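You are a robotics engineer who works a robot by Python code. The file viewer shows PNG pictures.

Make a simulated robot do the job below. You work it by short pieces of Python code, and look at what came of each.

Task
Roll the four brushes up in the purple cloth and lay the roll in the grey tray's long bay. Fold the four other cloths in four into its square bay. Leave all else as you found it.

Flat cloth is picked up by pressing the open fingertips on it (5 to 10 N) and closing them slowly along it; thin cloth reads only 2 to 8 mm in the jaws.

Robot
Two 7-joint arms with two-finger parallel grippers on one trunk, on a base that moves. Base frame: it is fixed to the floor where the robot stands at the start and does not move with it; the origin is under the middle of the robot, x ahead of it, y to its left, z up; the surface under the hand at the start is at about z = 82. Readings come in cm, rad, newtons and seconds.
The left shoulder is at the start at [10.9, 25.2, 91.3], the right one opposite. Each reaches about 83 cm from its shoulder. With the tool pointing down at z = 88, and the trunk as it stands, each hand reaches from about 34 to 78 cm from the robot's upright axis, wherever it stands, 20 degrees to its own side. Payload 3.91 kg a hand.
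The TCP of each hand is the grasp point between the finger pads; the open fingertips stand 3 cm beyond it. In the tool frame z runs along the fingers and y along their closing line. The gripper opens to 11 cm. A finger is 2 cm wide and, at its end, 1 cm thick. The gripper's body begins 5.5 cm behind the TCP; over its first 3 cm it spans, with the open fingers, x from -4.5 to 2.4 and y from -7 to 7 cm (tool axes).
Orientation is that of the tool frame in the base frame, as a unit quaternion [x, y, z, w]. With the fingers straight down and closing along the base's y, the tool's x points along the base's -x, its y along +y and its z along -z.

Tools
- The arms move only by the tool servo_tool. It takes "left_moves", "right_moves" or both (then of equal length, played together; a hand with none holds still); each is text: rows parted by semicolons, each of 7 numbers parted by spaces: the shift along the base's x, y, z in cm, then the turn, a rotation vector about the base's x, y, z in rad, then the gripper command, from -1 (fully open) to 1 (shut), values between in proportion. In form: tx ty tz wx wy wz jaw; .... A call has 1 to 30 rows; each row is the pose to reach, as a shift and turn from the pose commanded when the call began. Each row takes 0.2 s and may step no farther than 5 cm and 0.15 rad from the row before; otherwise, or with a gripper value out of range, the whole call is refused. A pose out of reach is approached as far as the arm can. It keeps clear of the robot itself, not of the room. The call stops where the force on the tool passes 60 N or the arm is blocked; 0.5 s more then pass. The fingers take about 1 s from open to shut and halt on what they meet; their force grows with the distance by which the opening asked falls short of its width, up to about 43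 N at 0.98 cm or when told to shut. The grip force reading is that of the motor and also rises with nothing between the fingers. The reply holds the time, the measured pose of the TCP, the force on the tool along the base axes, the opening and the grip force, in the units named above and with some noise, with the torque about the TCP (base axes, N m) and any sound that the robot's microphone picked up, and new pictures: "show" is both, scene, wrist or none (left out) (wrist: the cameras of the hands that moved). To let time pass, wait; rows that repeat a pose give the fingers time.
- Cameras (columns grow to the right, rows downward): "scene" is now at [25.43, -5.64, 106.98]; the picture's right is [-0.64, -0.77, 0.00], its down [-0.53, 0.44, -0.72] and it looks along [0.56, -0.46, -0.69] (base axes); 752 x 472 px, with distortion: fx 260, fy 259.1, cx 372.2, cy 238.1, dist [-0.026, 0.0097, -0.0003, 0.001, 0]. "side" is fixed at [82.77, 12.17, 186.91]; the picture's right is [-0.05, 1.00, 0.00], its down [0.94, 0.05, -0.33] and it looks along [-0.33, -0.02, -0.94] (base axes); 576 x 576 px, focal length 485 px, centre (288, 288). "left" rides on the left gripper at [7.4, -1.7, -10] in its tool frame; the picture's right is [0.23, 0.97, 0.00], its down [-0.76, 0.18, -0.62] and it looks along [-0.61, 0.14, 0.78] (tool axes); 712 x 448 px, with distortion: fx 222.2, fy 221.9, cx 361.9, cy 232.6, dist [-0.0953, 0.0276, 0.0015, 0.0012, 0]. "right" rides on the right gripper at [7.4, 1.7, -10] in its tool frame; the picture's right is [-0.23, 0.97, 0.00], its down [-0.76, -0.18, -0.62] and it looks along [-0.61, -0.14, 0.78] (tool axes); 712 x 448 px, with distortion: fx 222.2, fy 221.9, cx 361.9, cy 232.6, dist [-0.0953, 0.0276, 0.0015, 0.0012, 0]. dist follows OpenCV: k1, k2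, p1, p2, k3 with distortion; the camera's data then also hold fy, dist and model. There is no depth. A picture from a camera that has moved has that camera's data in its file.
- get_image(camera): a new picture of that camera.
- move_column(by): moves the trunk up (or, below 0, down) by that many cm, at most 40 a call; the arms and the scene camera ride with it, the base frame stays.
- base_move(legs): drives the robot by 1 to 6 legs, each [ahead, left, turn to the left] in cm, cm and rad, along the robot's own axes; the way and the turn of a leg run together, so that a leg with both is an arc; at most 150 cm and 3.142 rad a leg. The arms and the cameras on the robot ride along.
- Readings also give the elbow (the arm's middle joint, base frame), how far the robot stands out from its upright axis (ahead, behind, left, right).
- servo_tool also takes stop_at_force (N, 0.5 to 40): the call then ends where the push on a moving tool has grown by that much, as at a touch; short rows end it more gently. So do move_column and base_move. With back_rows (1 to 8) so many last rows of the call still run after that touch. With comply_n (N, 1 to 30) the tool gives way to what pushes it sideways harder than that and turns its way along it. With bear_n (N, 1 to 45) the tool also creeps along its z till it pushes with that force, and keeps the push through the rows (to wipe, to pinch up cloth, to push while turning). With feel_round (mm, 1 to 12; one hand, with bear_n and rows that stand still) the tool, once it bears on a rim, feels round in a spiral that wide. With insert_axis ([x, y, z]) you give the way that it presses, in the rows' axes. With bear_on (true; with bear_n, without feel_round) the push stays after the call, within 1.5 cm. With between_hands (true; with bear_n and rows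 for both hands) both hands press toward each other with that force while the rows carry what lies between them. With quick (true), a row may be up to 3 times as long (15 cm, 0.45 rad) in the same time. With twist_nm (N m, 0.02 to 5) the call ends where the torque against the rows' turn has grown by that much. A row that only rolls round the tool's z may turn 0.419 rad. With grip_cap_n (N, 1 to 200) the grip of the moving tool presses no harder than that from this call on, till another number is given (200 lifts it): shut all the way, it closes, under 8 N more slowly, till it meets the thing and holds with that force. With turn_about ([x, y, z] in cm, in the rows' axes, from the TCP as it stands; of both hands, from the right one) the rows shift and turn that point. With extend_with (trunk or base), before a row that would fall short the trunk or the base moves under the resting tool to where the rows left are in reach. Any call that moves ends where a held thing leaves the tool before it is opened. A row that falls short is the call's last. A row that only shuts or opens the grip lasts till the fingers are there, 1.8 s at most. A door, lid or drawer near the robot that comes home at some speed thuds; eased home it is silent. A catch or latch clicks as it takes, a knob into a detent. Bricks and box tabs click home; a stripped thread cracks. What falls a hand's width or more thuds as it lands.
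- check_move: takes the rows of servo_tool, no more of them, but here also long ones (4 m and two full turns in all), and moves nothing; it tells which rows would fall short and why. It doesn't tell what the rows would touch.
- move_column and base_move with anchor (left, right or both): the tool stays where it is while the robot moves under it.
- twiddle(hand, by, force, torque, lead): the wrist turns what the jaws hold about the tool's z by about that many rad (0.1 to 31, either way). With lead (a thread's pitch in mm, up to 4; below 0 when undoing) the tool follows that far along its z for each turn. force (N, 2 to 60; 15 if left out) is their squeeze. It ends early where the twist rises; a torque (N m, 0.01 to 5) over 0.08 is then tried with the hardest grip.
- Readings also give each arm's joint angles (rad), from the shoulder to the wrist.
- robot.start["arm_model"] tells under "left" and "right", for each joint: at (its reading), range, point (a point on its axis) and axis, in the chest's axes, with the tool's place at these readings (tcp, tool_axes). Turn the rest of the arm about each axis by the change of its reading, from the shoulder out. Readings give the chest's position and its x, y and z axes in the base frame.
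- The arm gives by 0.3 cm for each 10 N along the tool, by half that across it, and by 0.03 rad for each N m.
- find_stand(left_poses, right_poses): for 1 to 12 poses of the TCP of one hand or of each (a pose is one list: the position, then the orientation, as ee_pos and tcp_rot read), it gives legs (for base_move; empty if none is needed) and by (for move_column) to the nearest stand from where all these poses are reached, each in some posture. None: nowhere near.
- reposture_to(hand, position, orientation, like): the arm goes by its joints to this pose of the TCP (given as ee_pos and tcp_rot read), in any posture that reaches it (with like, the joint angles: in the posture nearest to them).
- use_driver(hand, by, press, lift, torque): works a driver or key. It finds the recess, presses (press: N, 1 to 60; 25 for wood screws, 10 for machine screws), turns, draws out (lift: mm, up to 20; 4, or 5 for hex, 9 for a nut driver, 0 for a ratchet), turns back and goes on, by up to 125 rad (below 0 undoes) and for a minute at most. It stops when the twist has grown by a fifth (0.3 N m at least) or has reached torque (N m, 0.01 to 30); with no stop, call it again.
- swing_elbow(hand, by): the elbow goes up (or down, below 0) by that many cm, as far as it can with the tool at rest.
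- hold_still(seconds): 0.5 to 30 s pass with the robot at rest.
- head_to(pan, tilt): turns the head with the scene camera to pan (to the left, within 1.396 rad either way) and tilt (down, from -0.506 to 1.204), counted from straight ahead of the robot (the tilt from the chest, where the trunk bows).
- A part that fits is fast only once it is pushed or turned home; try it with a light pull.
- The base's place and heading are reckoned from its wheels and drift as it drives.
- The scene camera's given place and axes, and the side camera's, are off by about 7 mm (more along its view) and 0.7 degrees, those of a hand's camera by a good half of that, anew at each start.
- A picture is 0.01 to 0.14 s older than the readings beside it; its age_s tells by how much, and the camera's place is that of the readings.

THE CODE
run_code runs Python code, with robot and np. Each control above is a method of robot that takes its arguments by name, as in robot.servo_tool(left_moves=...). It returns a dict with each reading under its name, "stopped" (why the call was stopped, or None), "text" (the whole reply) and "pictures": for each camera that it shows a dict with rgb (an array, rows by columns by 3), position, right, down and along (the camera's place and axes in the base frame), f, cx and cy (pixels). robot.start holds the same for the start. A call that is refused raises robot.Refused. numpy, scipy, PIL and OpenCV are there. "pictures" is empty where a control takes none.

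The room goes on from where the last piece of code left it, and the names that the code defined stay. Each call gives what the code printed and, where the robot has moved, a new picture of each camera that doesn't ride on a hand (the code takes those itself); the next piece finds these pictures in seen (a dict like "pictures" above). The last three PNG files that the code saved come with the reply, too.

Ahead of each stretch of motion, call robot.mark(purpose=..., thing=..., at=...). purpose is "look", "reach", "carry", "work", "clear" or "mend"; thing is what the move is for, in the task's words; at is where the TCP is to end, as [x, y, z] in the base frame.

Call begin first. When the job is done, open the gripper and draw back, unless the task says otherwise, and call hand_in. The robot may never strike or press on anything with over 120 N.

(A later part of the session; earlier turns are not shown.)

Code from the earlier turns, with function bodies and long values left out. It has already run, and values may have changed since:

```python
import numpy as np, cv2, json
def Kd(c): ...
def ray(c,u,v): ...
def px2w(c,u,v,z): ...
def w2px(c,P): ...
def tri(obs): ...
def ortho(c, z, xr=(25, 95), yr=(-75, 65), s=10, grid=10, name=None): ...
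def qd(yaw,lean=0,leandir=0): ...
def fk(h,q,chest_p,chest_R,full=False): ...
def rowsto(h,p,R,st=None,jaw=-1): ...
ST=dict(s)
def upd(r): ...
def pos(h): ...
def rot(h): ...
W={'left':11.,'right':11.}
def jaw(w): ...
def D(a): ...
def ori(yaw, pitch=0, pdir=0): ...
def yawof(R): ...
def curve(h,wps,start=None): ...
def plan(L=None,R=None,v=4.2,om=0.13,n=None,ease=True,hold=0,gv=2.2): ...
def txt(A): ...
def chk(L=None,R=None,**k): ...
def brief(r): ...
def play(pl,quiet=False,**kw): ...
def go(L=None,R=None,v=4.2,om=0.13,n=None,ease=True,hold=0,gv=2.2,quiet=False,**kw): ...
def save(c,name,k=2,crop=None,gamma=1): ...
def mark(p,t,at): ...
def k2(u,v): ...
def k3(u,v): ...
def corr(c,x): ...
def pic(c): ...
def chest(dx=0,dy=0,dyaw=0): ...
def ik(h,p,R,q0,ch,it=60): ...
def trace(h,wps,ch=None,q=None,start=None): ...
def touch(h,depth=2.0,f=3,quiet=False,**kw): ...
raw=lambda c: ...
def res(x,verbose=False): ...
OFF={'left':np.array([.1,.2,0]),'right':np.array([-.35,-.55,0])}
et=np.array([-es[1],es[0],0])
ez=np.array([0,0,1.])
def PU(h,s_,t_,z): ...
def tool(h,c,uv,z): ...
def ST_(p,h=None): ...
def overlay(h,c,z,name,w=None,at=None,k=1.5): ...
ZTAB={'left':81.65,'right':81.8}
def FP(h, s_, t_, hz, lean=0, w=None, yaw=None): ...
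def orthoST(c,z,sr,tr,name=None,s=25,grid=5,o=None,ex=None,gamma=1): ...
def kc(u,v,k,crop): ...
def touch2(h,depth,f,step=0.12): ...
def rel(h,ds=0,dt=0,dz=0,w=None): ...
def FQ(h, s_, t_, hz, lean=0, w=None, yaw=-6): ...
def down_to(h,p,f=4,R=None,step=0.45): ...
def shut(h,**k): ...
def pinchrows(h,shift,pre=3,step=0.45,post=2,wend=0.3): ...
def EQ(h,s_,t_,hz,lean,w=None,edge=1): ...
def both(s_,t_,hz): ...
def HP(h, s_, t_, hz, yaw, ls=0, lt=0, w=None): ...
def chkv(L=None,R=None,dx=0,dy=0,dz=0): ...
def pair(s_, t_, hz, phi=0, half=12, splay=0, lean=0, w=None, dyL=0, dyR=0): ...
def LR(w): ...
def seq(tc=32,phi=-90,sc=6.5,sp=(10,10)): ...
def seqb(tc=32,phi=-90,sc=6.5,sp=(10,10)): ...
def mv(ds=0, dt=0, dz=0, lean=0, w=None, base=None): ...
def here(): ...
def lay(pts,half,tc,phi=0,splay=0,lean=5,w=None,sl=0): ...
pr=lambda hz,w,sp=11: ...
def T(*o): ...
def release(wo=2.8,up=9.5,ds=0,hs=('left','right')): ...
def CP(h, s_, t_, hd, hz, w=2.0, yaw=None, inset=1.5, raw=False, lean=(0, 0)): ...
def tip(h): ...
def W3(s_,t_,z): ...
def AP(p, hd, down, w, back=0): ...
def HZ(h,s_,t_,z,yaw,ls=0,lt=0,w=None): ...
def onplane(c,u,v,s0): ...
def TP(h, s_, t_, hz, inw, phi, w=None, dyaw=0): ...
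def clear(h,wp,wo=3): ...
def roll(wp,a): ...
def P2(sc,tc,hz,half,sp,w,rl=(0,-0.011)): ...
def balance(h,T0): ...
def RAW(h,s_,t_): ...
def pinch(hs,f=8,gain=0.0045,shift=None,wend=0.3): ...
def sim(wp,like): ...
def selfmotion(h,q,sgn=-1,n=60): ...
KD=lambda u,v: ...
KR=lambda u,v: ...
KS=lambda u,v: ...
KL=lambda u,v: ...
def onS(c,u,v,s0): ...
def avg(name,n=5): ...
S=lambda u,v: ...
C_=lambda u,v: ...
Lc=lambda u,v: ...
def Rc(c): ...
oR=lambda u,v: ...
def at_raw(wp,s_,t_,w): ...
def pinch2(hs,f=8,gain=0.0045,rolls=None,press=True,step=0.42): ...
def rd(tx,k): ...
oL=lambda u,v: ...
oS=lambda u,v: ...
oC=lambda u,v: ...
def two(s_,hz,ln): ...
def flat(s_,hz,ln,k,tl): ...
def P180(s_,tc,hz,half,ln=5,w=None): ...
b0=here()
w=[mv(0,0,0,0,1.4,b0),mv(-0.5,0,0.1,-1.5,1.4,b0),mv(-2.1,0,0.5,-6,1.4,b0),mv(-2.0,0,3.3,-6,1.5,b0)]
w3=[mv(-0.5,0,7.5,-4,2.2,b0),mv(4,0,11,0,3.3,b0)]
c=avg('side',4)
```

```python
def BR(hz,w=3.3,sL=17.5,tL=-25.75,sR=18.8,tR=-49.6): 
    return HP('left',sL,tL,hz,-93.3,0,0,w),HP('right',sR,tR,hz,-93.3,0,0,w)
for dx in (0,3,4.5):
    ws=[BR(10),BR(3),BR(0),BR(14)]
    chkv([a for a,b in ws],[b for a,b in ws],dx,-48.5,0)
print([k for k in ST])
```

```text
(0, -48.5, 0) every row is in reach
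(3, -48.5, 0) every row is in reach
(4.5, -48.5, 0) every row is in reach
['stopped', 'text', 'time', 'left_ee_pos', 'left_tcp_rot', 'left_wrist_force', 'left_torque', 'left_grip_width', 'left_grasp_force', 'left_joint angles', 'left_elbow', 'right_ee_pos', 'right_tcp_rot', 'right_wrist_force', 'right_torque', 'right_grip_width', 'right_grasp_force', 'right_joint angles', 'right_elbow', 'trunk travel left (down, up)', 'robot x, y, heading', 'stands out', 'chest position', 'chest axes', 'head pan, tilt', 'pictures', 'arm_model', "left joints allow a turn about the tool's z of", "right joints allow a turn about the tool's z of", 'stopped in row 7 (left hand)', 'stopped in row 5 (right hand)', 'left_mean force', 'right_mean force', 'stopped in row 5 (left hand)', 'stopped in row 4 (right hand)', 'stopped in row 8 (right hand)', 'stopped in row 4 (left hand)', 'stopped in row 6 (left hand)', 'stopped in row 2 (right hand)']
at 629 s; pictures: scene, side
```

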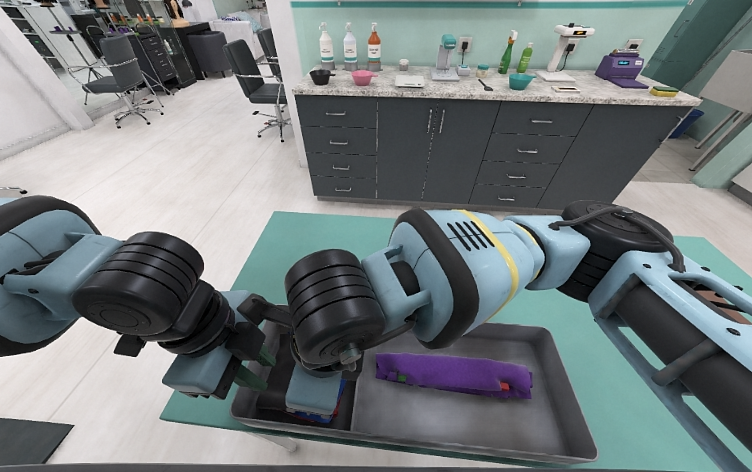

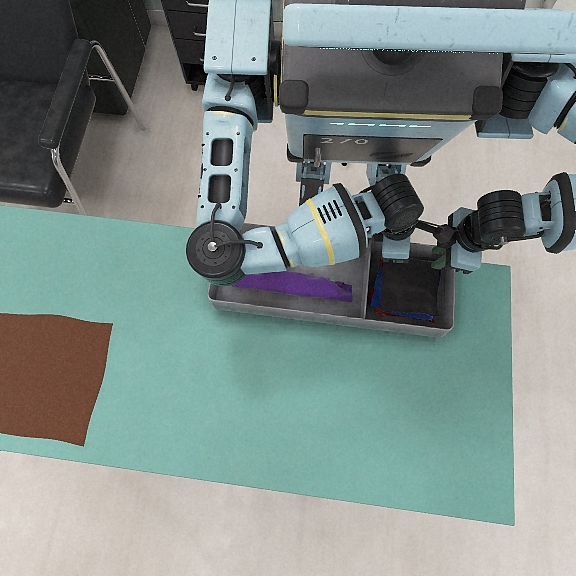

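```python
mark('reach','brown cloth',BR(3)[0][0])
r=upd(robot.base_move(legs=[[3,-48.5,0]])); print(r['text'])
c=avg('scene',4); orthoST(c,81.9,(-2,36),(-60,-18),'o.png',s=22)
```

```text
time: 634.0
left_ee_pos: [46.05, -8.58, 95.81]
left_tcp_rot: [0.732, 0.673, -0.092, 0.059]
left_wrist_force: [0.3, 0.2, 0.3]
left_torque: [0.0, 0.03, 0.01]
left_grip_width: 2.2
left_grasp_force: 0.1
left_joint angles: [2.14, 0.923, -1.855, 2.478, 1.576, -1.19, -0.138]
left_elbow: [43.0, 25.51, 119.81]
right_ee_pos: [44.82, -17.99, 95.9]
right_tcp_rot: [0.737, 0.667, 0.067, -0.082]
right_wrist_force: [-0.7, 0.1, 0.5]
right_torque: [0.0, -0.1, -0.05]
right_grip_width: 2.17
right_grasp_force: 0.2
right_joint angles: [1.791, 0.136, -1.508, 2.122, -1.785, 1.501, 0.508]
right_elbow: [54.4, -51.2, 110.99]
trunk travel left (down, up): [-43.1, 8.4]
robot x, y, heading: [15.96, -24.83, 0.005]
stands out: [45.0, 28.0, 57.0, 33.0]
chest position: [19.53, -24.73, 117.8]
chest axes: [[0.918, 0.0095, -0.3966], [-0.0105, 0.9999, -0.0003], [0.3965, 0.0045, 0.918]]
head pan, tilt: [0.0, 0.801]
at 634 s; pictures: scene, side, o.png
```

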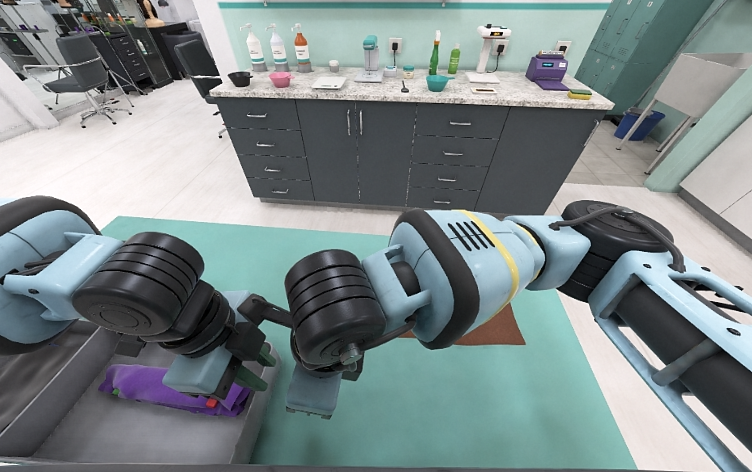

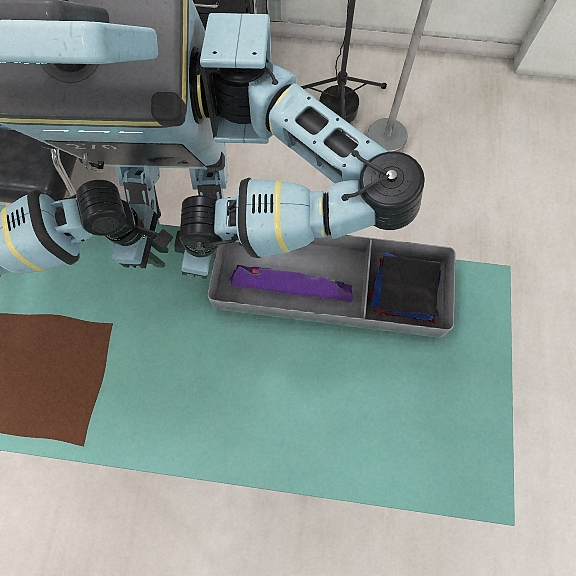

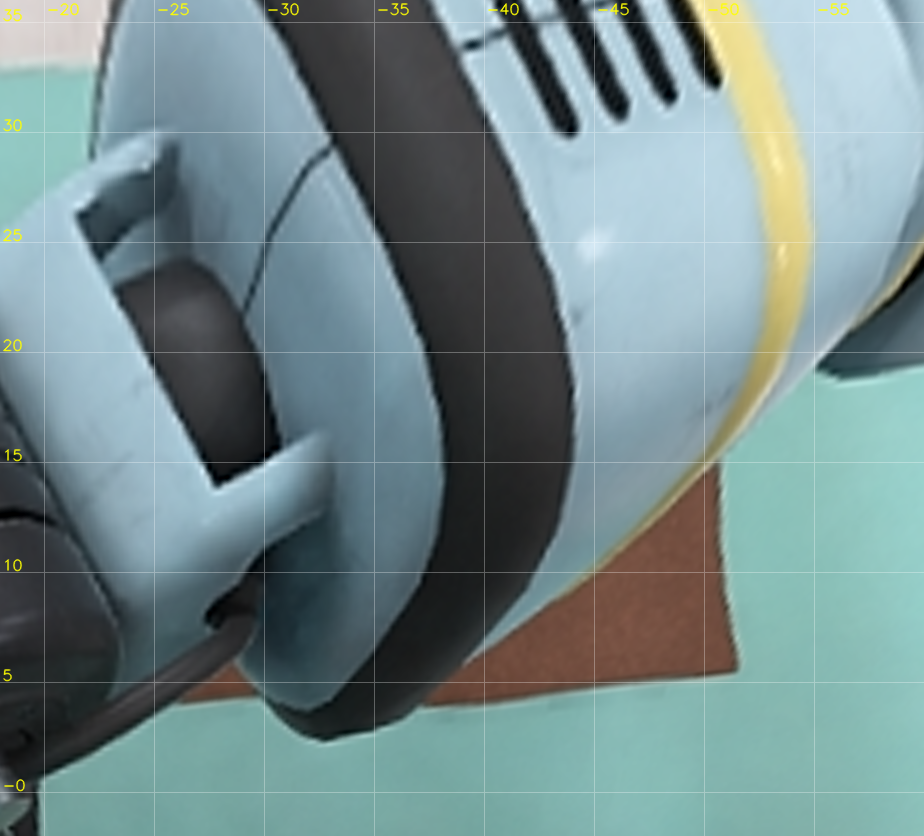

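```python
ws=[BR(8.5,3.3,10,-20.5,10.5,-40),BR(3)]
r=chk(**LR(ws))
if 'every row' in r['text']:
    mark('reach','brown cloth',ws[-1][0][0]); go(**LR(ws))
    cl=avg('left',4); cr=avg('right',4)
    orthoST(cl,81.8,(-1,35),(-42,-14),'l.png',s=26,grid=2); orthoST(cr,81.8,(-1,35),(-58,-30),'r.png',s=26,grid=2)
    print(ST_(tip('left')),ST_(tip('right')))
```

```text
13 rows: every row is in reach
t=637.1 stopped=None
  L p=[ 69.94 -30.16  87.62] yaw=-93.4 F=[0.1 0.3 0.1] w=3.19 g=0.1 q=[ 1.92 -0.09 -1.84  1.03  1.66 -1.31 -0.52] el=[ 54.  -5. 114.]
  R p=[ 68.46 -55.03  87.84] yaw=-93.1 F=[-0.6  0.2  0.8] w=3.38 g=0.0 q=[ 1.76  0.89 -1.57  1.64 -1.72  1.42 -0.75] el=[ 44. -74. 112.]
  left joints allow a turn about the tool's z of: [2.443, -3.491]
  right joints allow a turn about the tool's z of: [3.665, -2.269]
[ 17.35 -24.98  84.62] [ 18.48 -49.88  84.84]
at 637 s; pictures: scene, side, l.png, r.png
```

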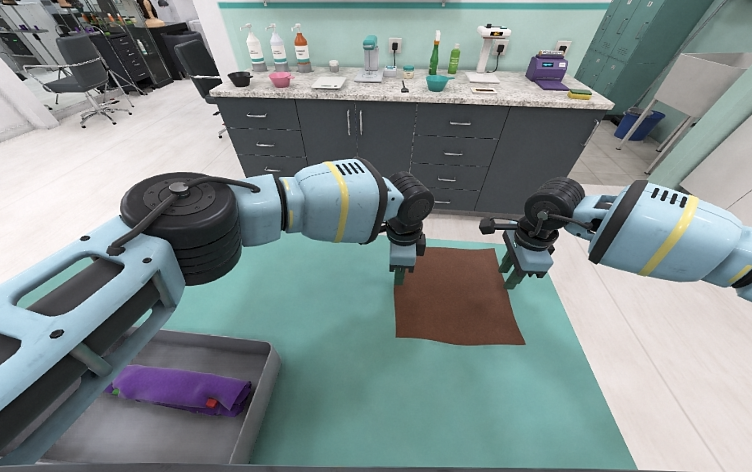

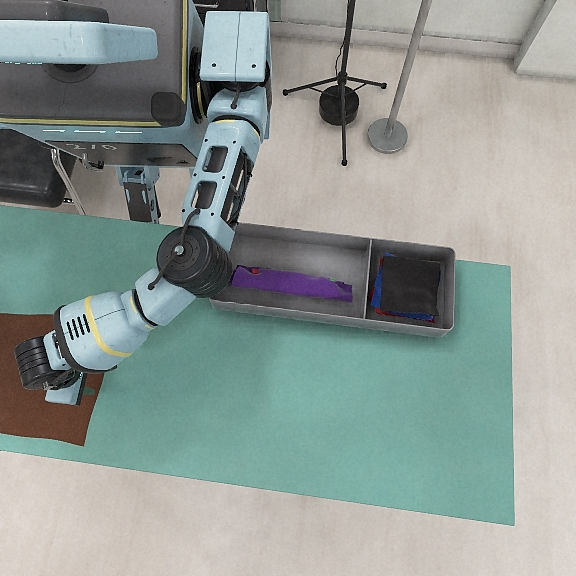

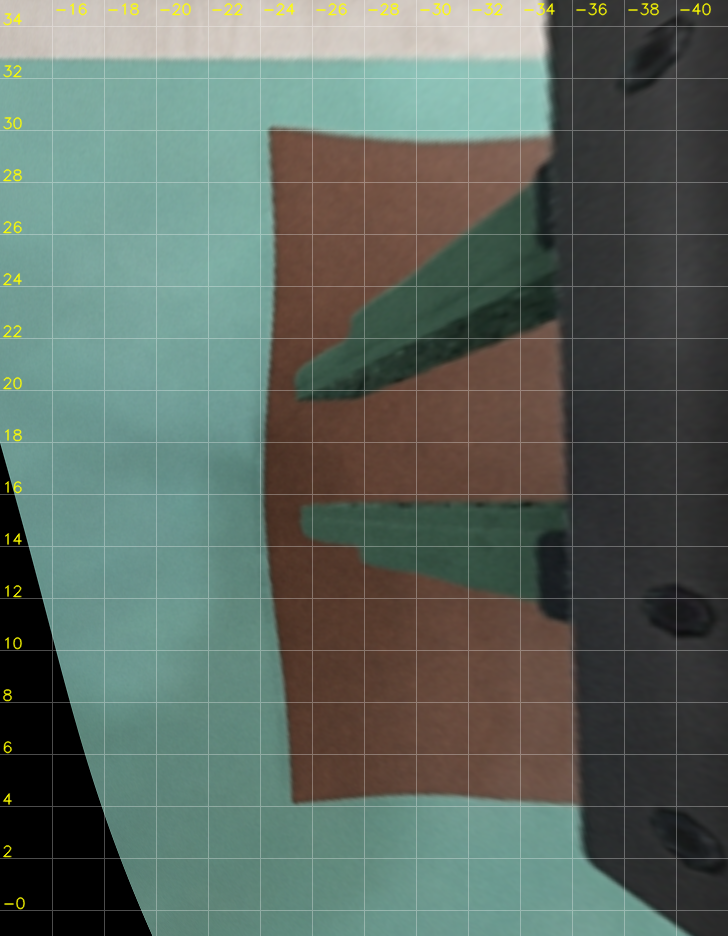

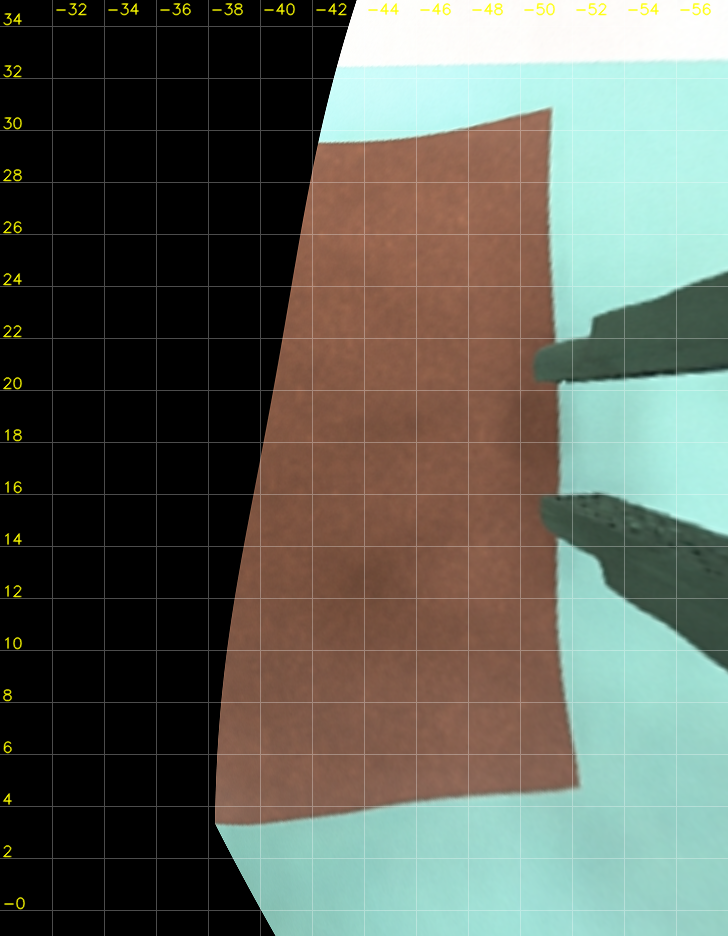

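```python
a=at_raw(HP('left',17.5,-26,0.5,-94.3,0,0,3.3),17.55,-25.5,3.3)
b=at_raw(HP('right',18.5,-50,0.5,-94.3,0,0,3.3),18.3,-50.15,3.3)
mark('reach','brown cloth',a[0]); go([a],[b],v=2,quiet=True)
mark('work','brown cloth',a[0]); r=pinch2(['left','right'],f=8,step=0.5)
cl=avg('left',3); cr=avg('right',3); save(cl,'l.png',2); save(cr,'r.png',2)
print(ST_(tip('left')),ST_(tip('right')))
```

```text
left F [-0.3, 0.9, 8.8] load centre -0.64 roll -0.0033
right F [0.1, -0.9, 8.9] load centre -1.72 roll -0.009
t=646.8 stopped=None
  L p=[ 70.15 -30.77  84.82] yaw=-94.3 F=[ 0.4 -1.1  6.2] w=0.19 g=26.1 q=[ 1.85 -0.12 -1.84  0.95  1.62 -1.28 -0.58] el=[ 54.  -6. 112.]
  R p=[ 68.22 -55.22  84.88] yaw=-94.5 F=[-1.8  0.7 10.6] w=0.04 g=1.7 q=[ 1.71  0.88 -1.57  1.6  -1.74  1.36 -0.75] el=[ 44. -74. 111.]
  left_mean force: [0.12, -0.62, 7.87]
  right_mean force: [-1.0, 0.68, 7.91]
  left joints allow a turn about the tool's z of: [2.269, -3.491]
  right joints allow a turn about the tool's z of: [3.84, -2.269]
[ 17.62 -25.59  81.82] [ 18.23 -50.06  81.88]
at 647 s; pictures: scene, side, l.png, r.png
```

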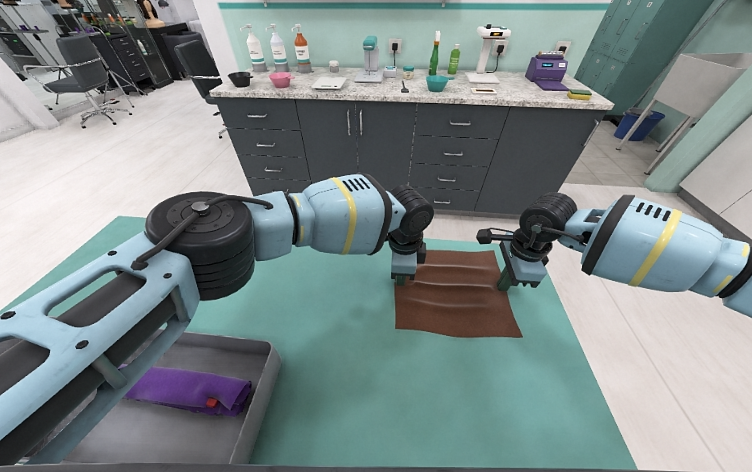

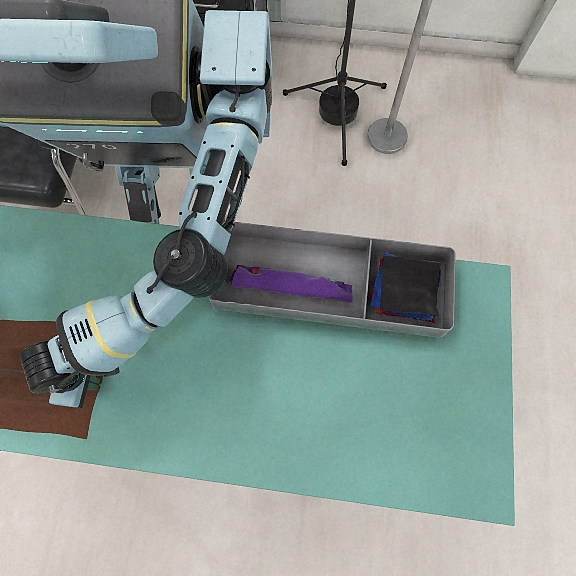

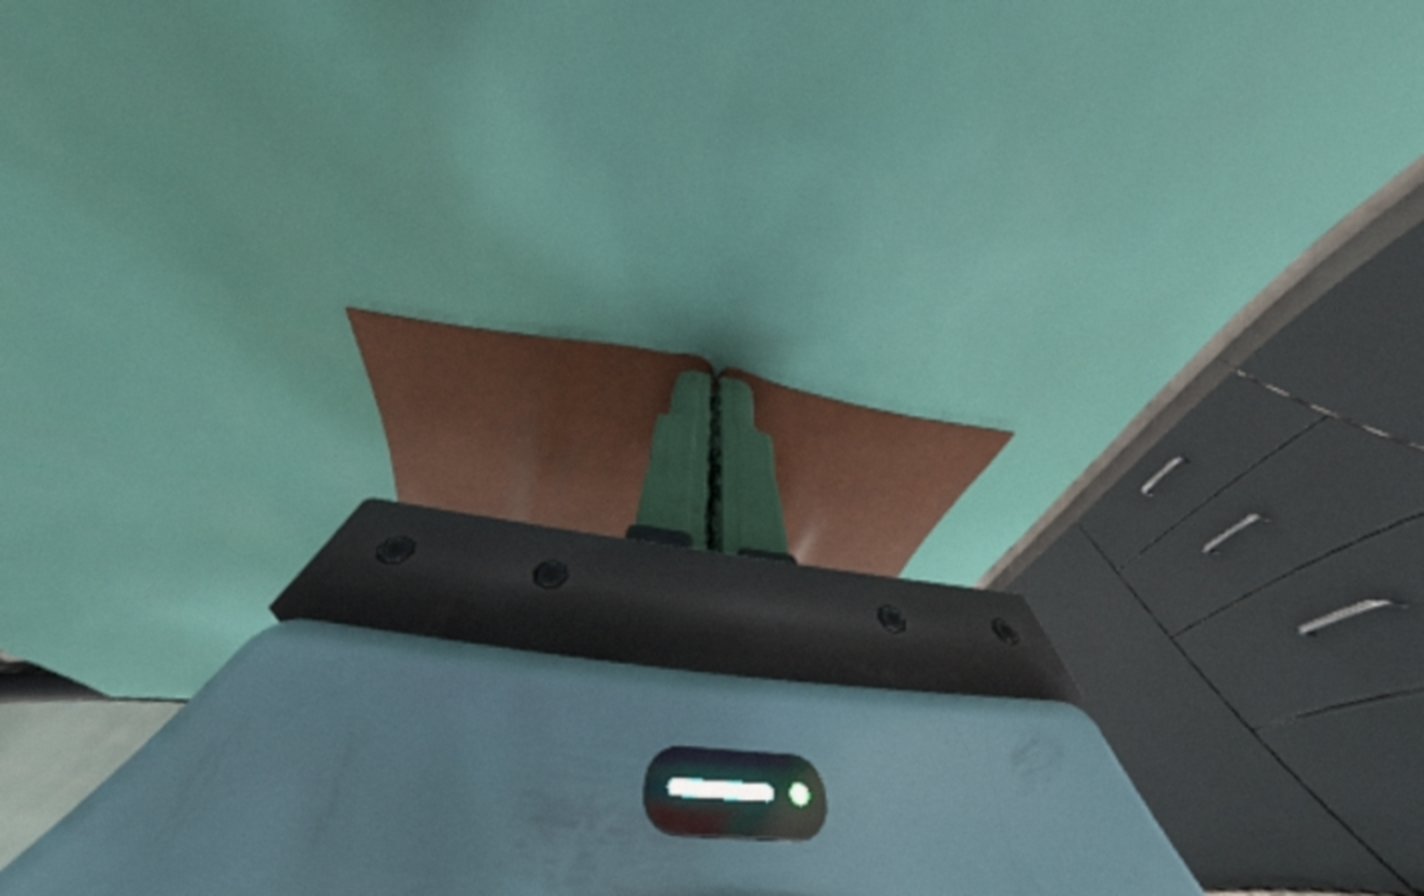

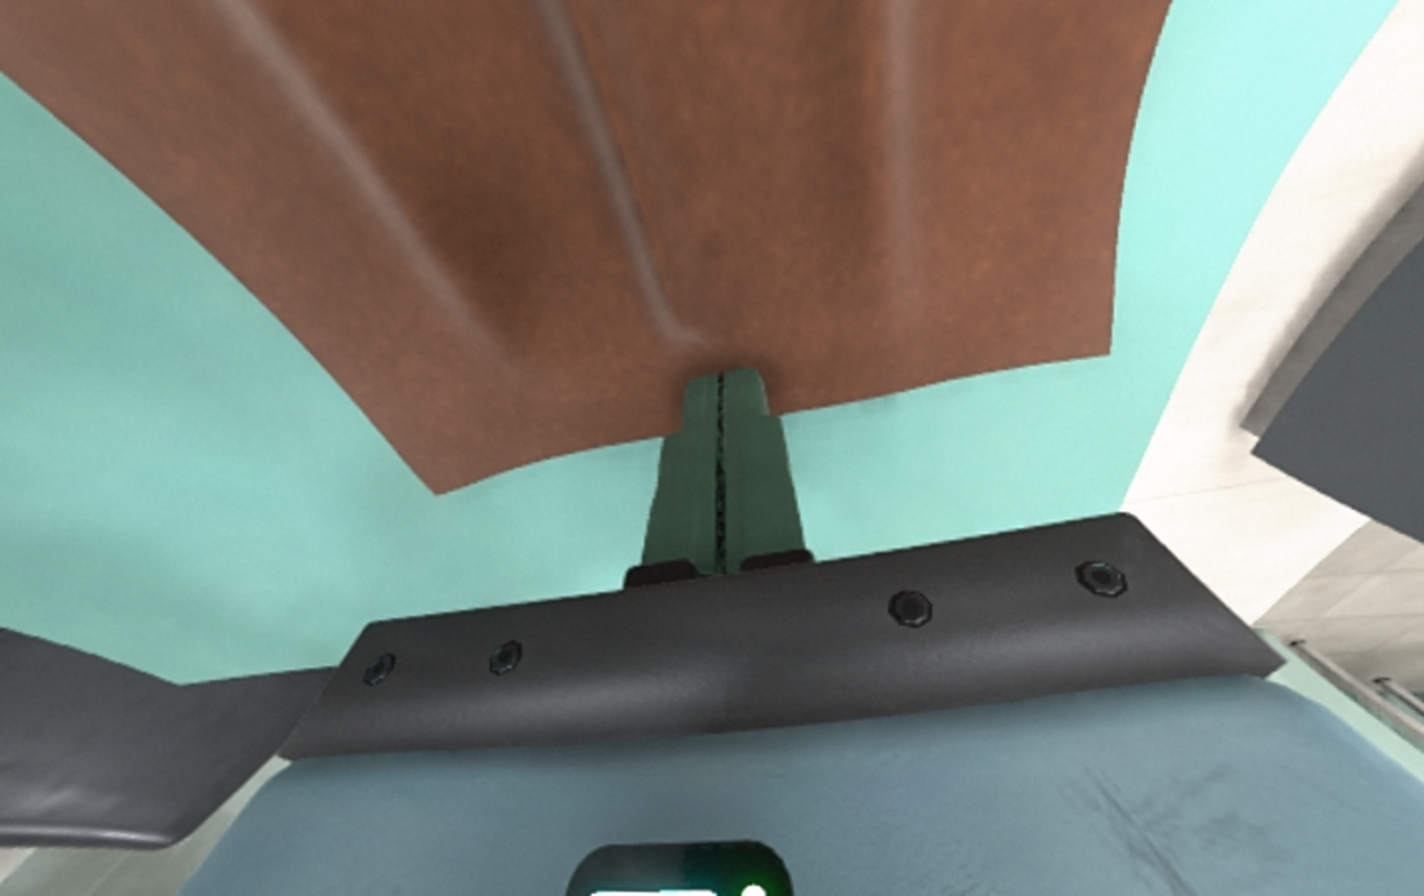

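```python
orthoST(cl,81.8,(-1,35),(-42,-14),'l.png',s=26,grid=2); orthoST(cr,81.8,(-1,35),(-58,-30),'r.png',s=26,grid=2)
print(rot('right').apply([0,1,0]),rot('right').apply([0,0,1]),ST['right_torque'])
print(rot('left').apply([0,1,0]),rot('left').apply([0,0,1]),ST['left_torque'])
```

```text
[ 1.   -0.08 -0.01] [-0.01  0.01 -1.  ] [-0.01, 0.01, -0.01]
[ 1.   -0.07  0.  ] [-0.   -0.01 -1.  ] [-0.08, 0.0, 0.02]
at 647 s; pictures: l.png, r.png
```

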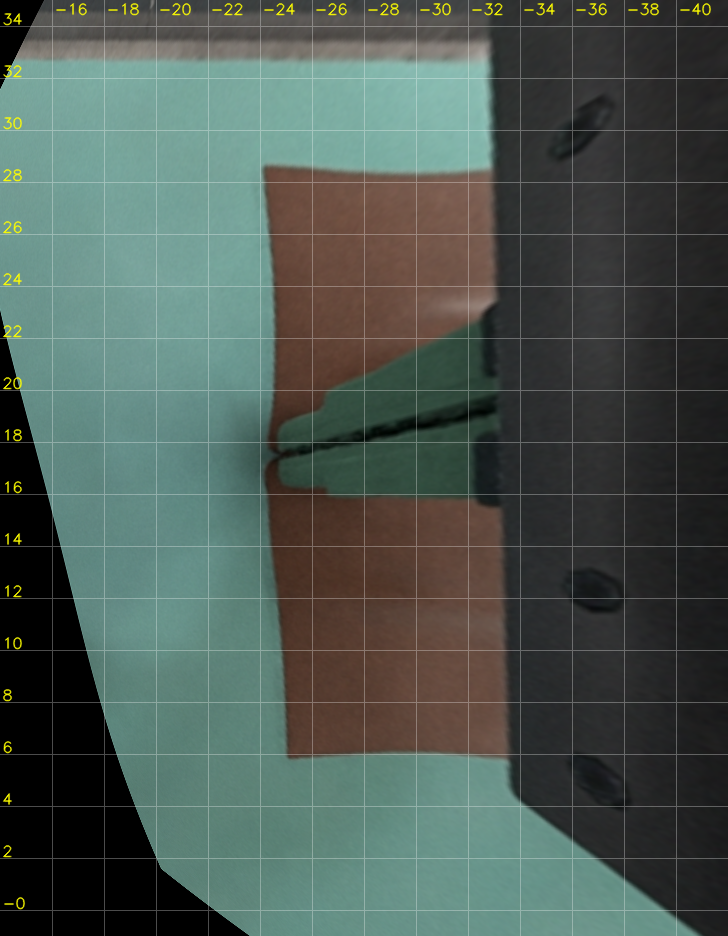

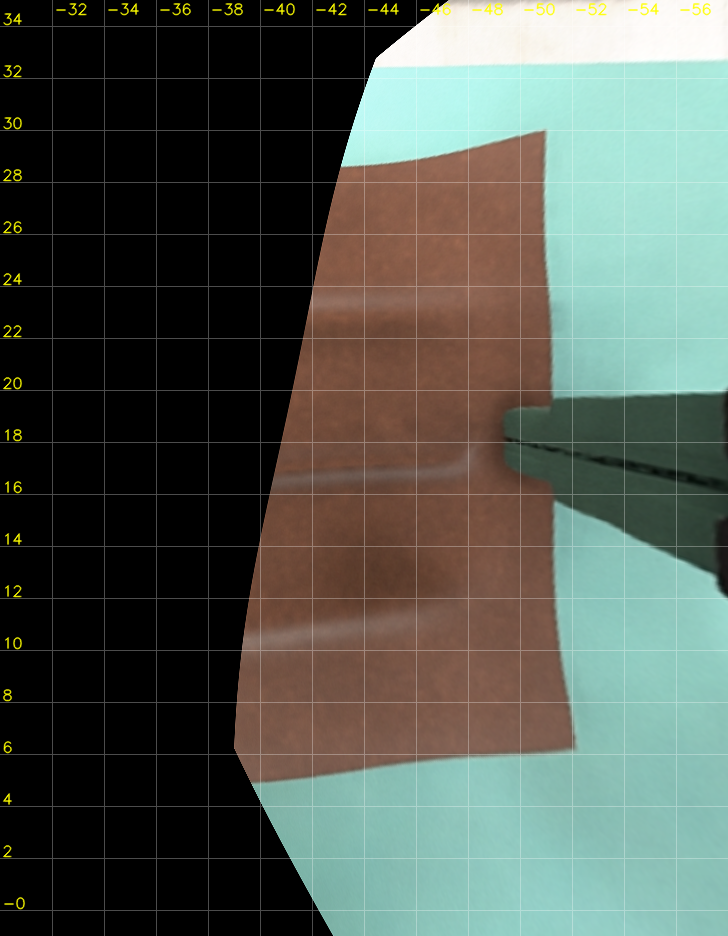

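```python
Rb=rot('right'); pb=pos('right').copy()
mark('mend','brown cloth',pb+[0,0,1])
r=play({'right':np.array([rel('right',0,0,0.9,0.6),rel('right',0,0,1.3,2.6),rel('right',0,0,1.3,4.4)])})
cr=avg('right',3); orthoST(cr,81.8,(2,34),(-58,-36),'r.png',s=32,grid=2); save(cr,'r2.png',3,(230,100,500,330))
```

```text
t=648.5 stopped=None
  L p=[ 70.16 -30.77  84.82] yaw=-94.3 F=[-0.5  0.   7.5] w=0.19 g=26.3 q=[ 1.85 -0.12 -1.84  0.95  1.62 -1.29 -0.58] el=[ 54.  -6. 112.]
  R p=[ 68.23 -55.28  85.8 ] yaw=-94.6 F=[-0.6 -0.1  0.6] w=4.45 g=0.1 q=[ 1.72  0.89 -1.57  1.61 -1.73  1.38 -0.74] el=[ 44. -74. 111.]
  right joints allow a turn about the tool's z of: [3.665, -2.269]
at 648 s; pictures: scene, side, r.png, r2.png
```

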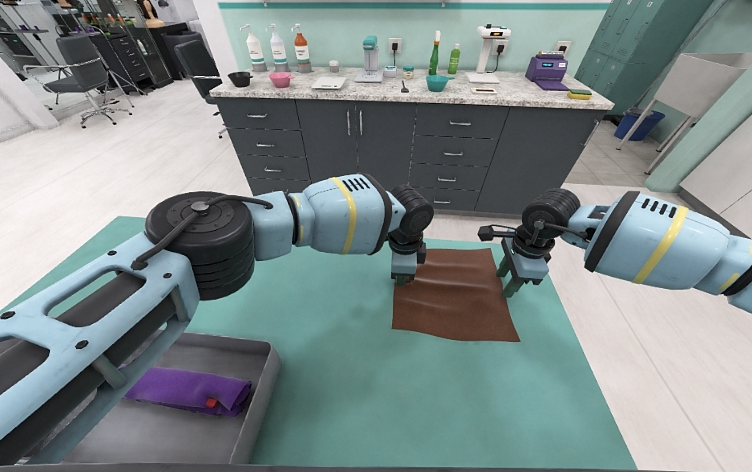

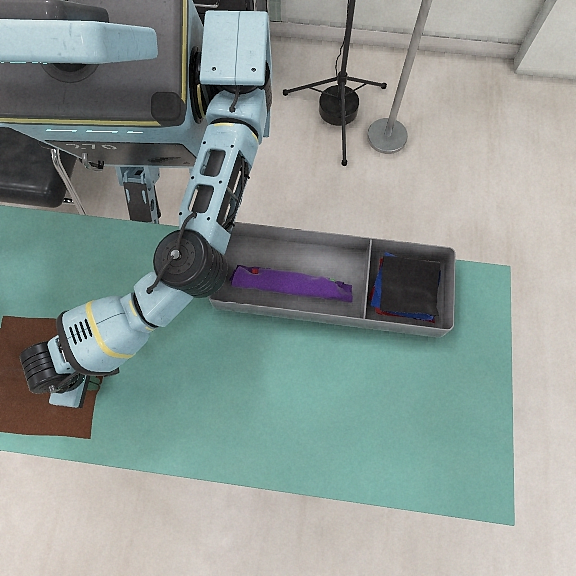

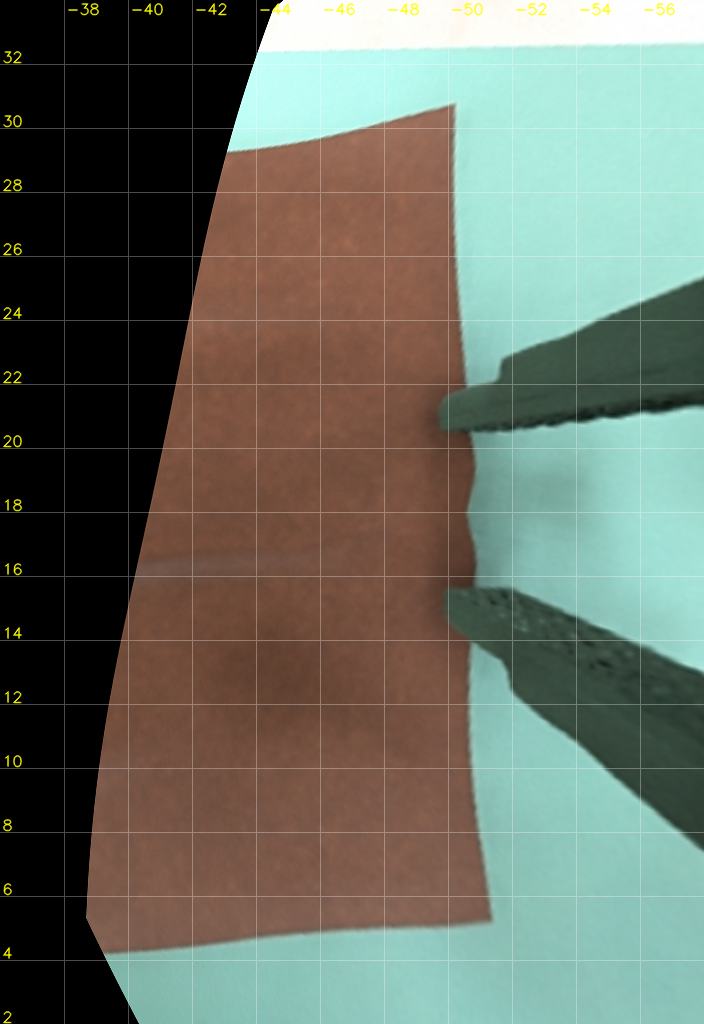

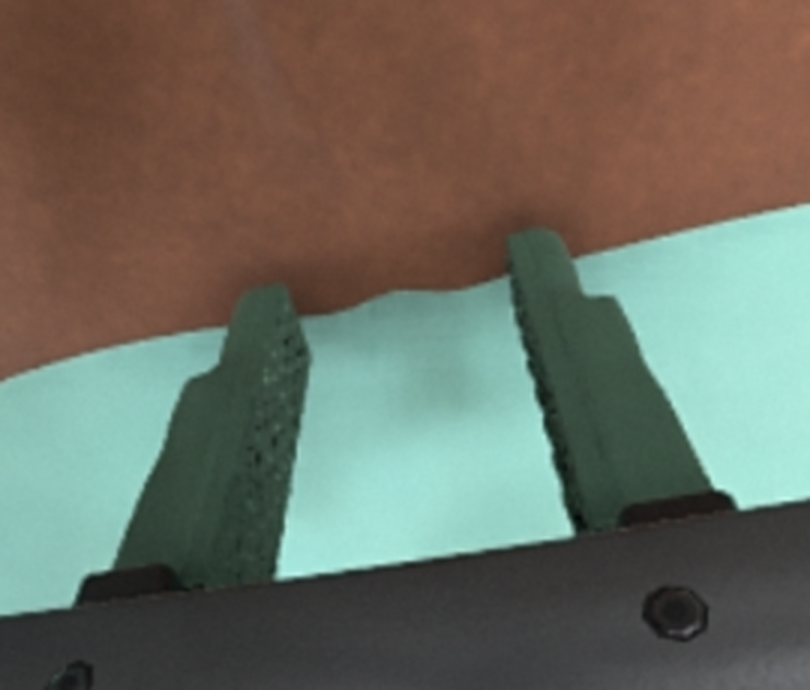

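```python
R_=rot('right'); b=at_raw((pos('right')-[0,0,0.55],R_,4.4),18.45,-49.3,4.4)
mark('mend','brown cloth',b[0]); go(None,[b],v=2,quiet=True)
r=pinch2(['right'],f=8.5,step=0.5)
cr=avg('right',3); orthoST(cr,81.8,(2,34),(-58,-36),'r.png',s=32,grid=2); save(cr,'r2.png',3,(230,100,500,330))
print(ST_(tip('left')),ST_(tip('right')))
```

```text
right F [-1.3, -0.6, 10.3] load centre -2.09 roll -0.0087
t=658.3 stopped=None
  L p=[ 70.15 -30.77  84.82] yaw=-94.3 F=[ 0.1 -0.8  6.9] w=0.19 g=26.5 q=[ 1.85 -0.12 -1.84  0.95  1.62 -1.29 -0.58] el=[ 54.  -6. 112.]
  R p=[ 68.58 -54.39  84.89] yaw=-94.6 F=[0.1 0.  9.7] w=0.95 g=22.3 q=[ 1.7   0.86 -1.57  1.58 -1.75  1.37 -0.74] el=[ 45. -73. 110.]
  left_mean force: [0.07, -0.67, 7.61]
  right_mean force: [0.0, -0.11, 8.44]
  right joints allow a turn about the tool's z of: [3.665, -2.269]
[ 17.62 -25.59  81.82] [ 18.5  -49.21  81.89]
at 658 s; pictures: scene, side, r.png, r2.png
```

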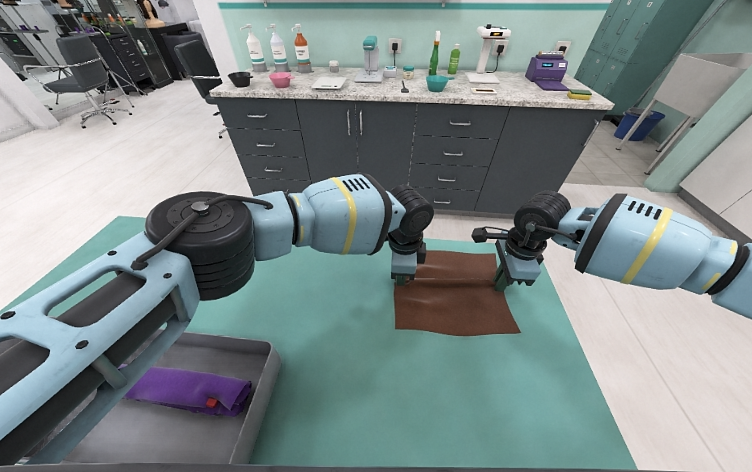

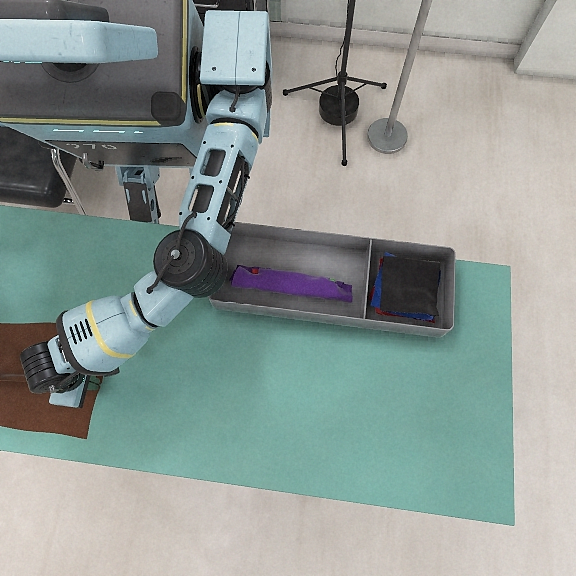

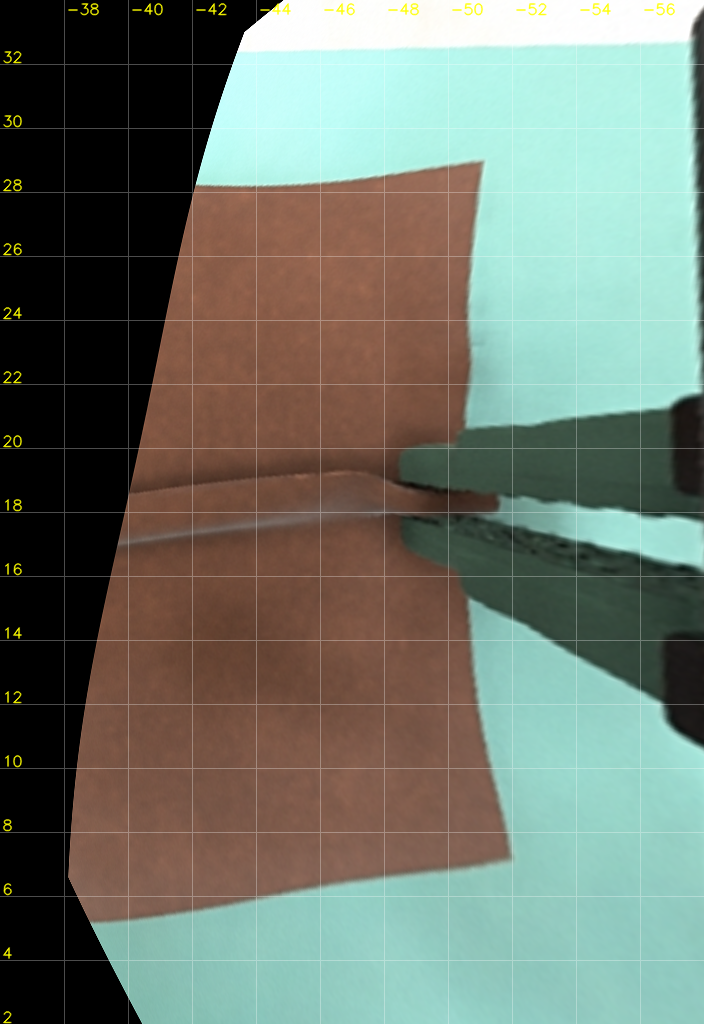

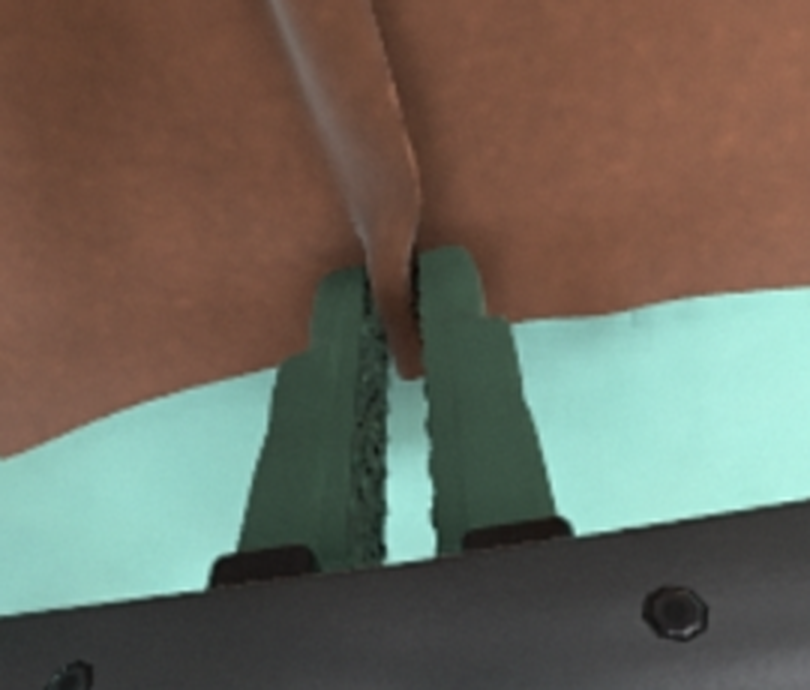

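```python
mark('work','brown cloth',pos('right'))
r=play({'right':np.array([rel('right',0,0,0.06,0),rel('right',0,0,0.12,0),rel('right',0,0,0.12,0)])})
cr=avg('right',3); save(cr,'r2.png',3,(230,100,500,330))
```

```text
t=659.0 stopped=None
  L p=[ 70.16 -30.77  84.82] yaw=-94.3 F=[-0.2 -0.5  7.7] w=0.19 g=26.5 q=[ 1.85 -0.12 -1.84  0.95  1.62 -1.29 -0.58] el=[ 54.  -6. 112.]
  R p=[ 68.57 -54.39  84.89] yaw=-94.6 F=[ 0.3 -0.3  7.8] w=0.95 g=21.5 q=[ 1.7   0.86 -1.56  1.58 -1.75  1.38 -0.74] el=[ 45. -73. 110.]
  right joints allow a turn about the tool's z of: [3.665, -2.269]
at 659 s; pictures: scene, side, r2.png
```

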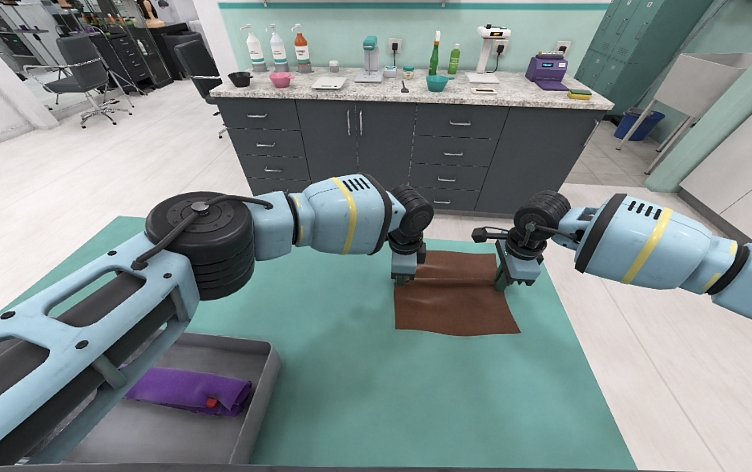

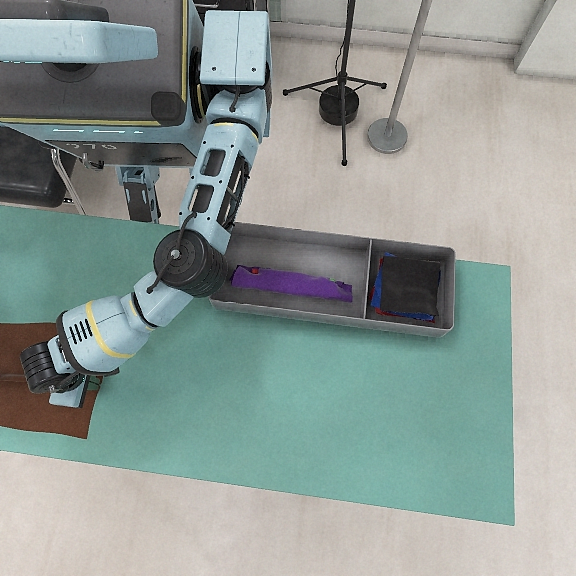

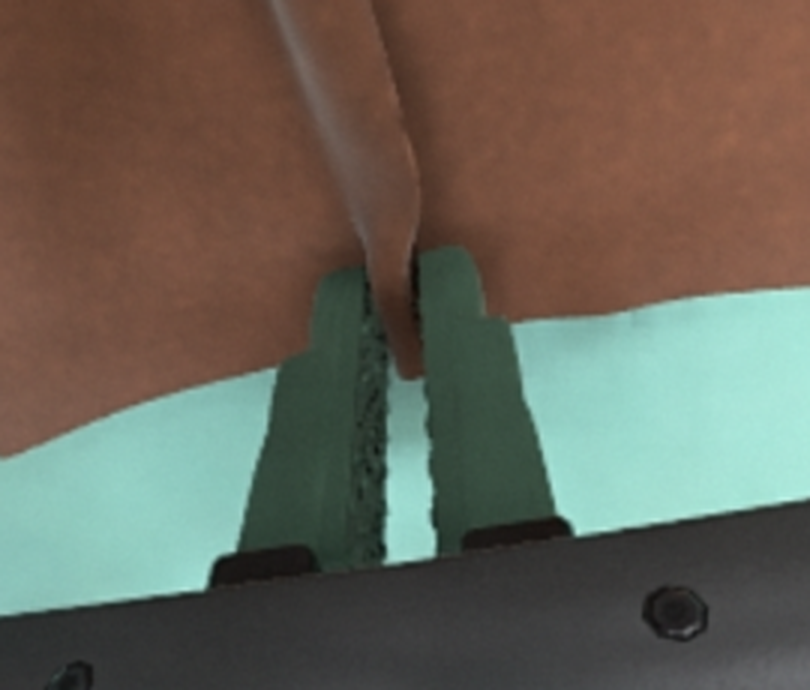

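```python
b0=here()
mark('carry','brown cloth',pos('left')+[0,0,13])
def up2(dz,inn=0):
    return ((b0['left'][0]+dz*ez-inn*et,b0['left'][1],0),(b0['right'][0]+dz*ez+inn*et,b0['right'][1],0))
r=go(**LR([up2(0.5,0.05),up2(2.5,0.15)]),v=0.8,ease=False)
cr=avg('right',3); save(cr,'r2.png',3,(230,100,500,330))
```

```text
t=660.4 stopped=None
  L p=[ 70.13 -30.84  86.94] yaw=-94.3 F=[-0.1  0.2  0.1] w=0.19 g=25.8 q=[ 1.89 -0.11 -1.81  0.99  1.63 -1.32 -0.56] el=[ 54.  -6. 113.]
  R p=[ 68.59 -54.28  87.1 ] yaw=-94.6 F=[-0.6  0.3  0.5] w=0.91 g=24.9 q=[ 1.74  0.87 -1.55  1.61 -1.72  1.43 -0.73] el=[ 45. -73. 111.]
  left joints allow a turn about the tool's z of: [2.443, -3.491]
  right joints allow a turn about the tool's z of: [3.665, -2.269]
at 660 s; pictures: scene, side, r2.png
```

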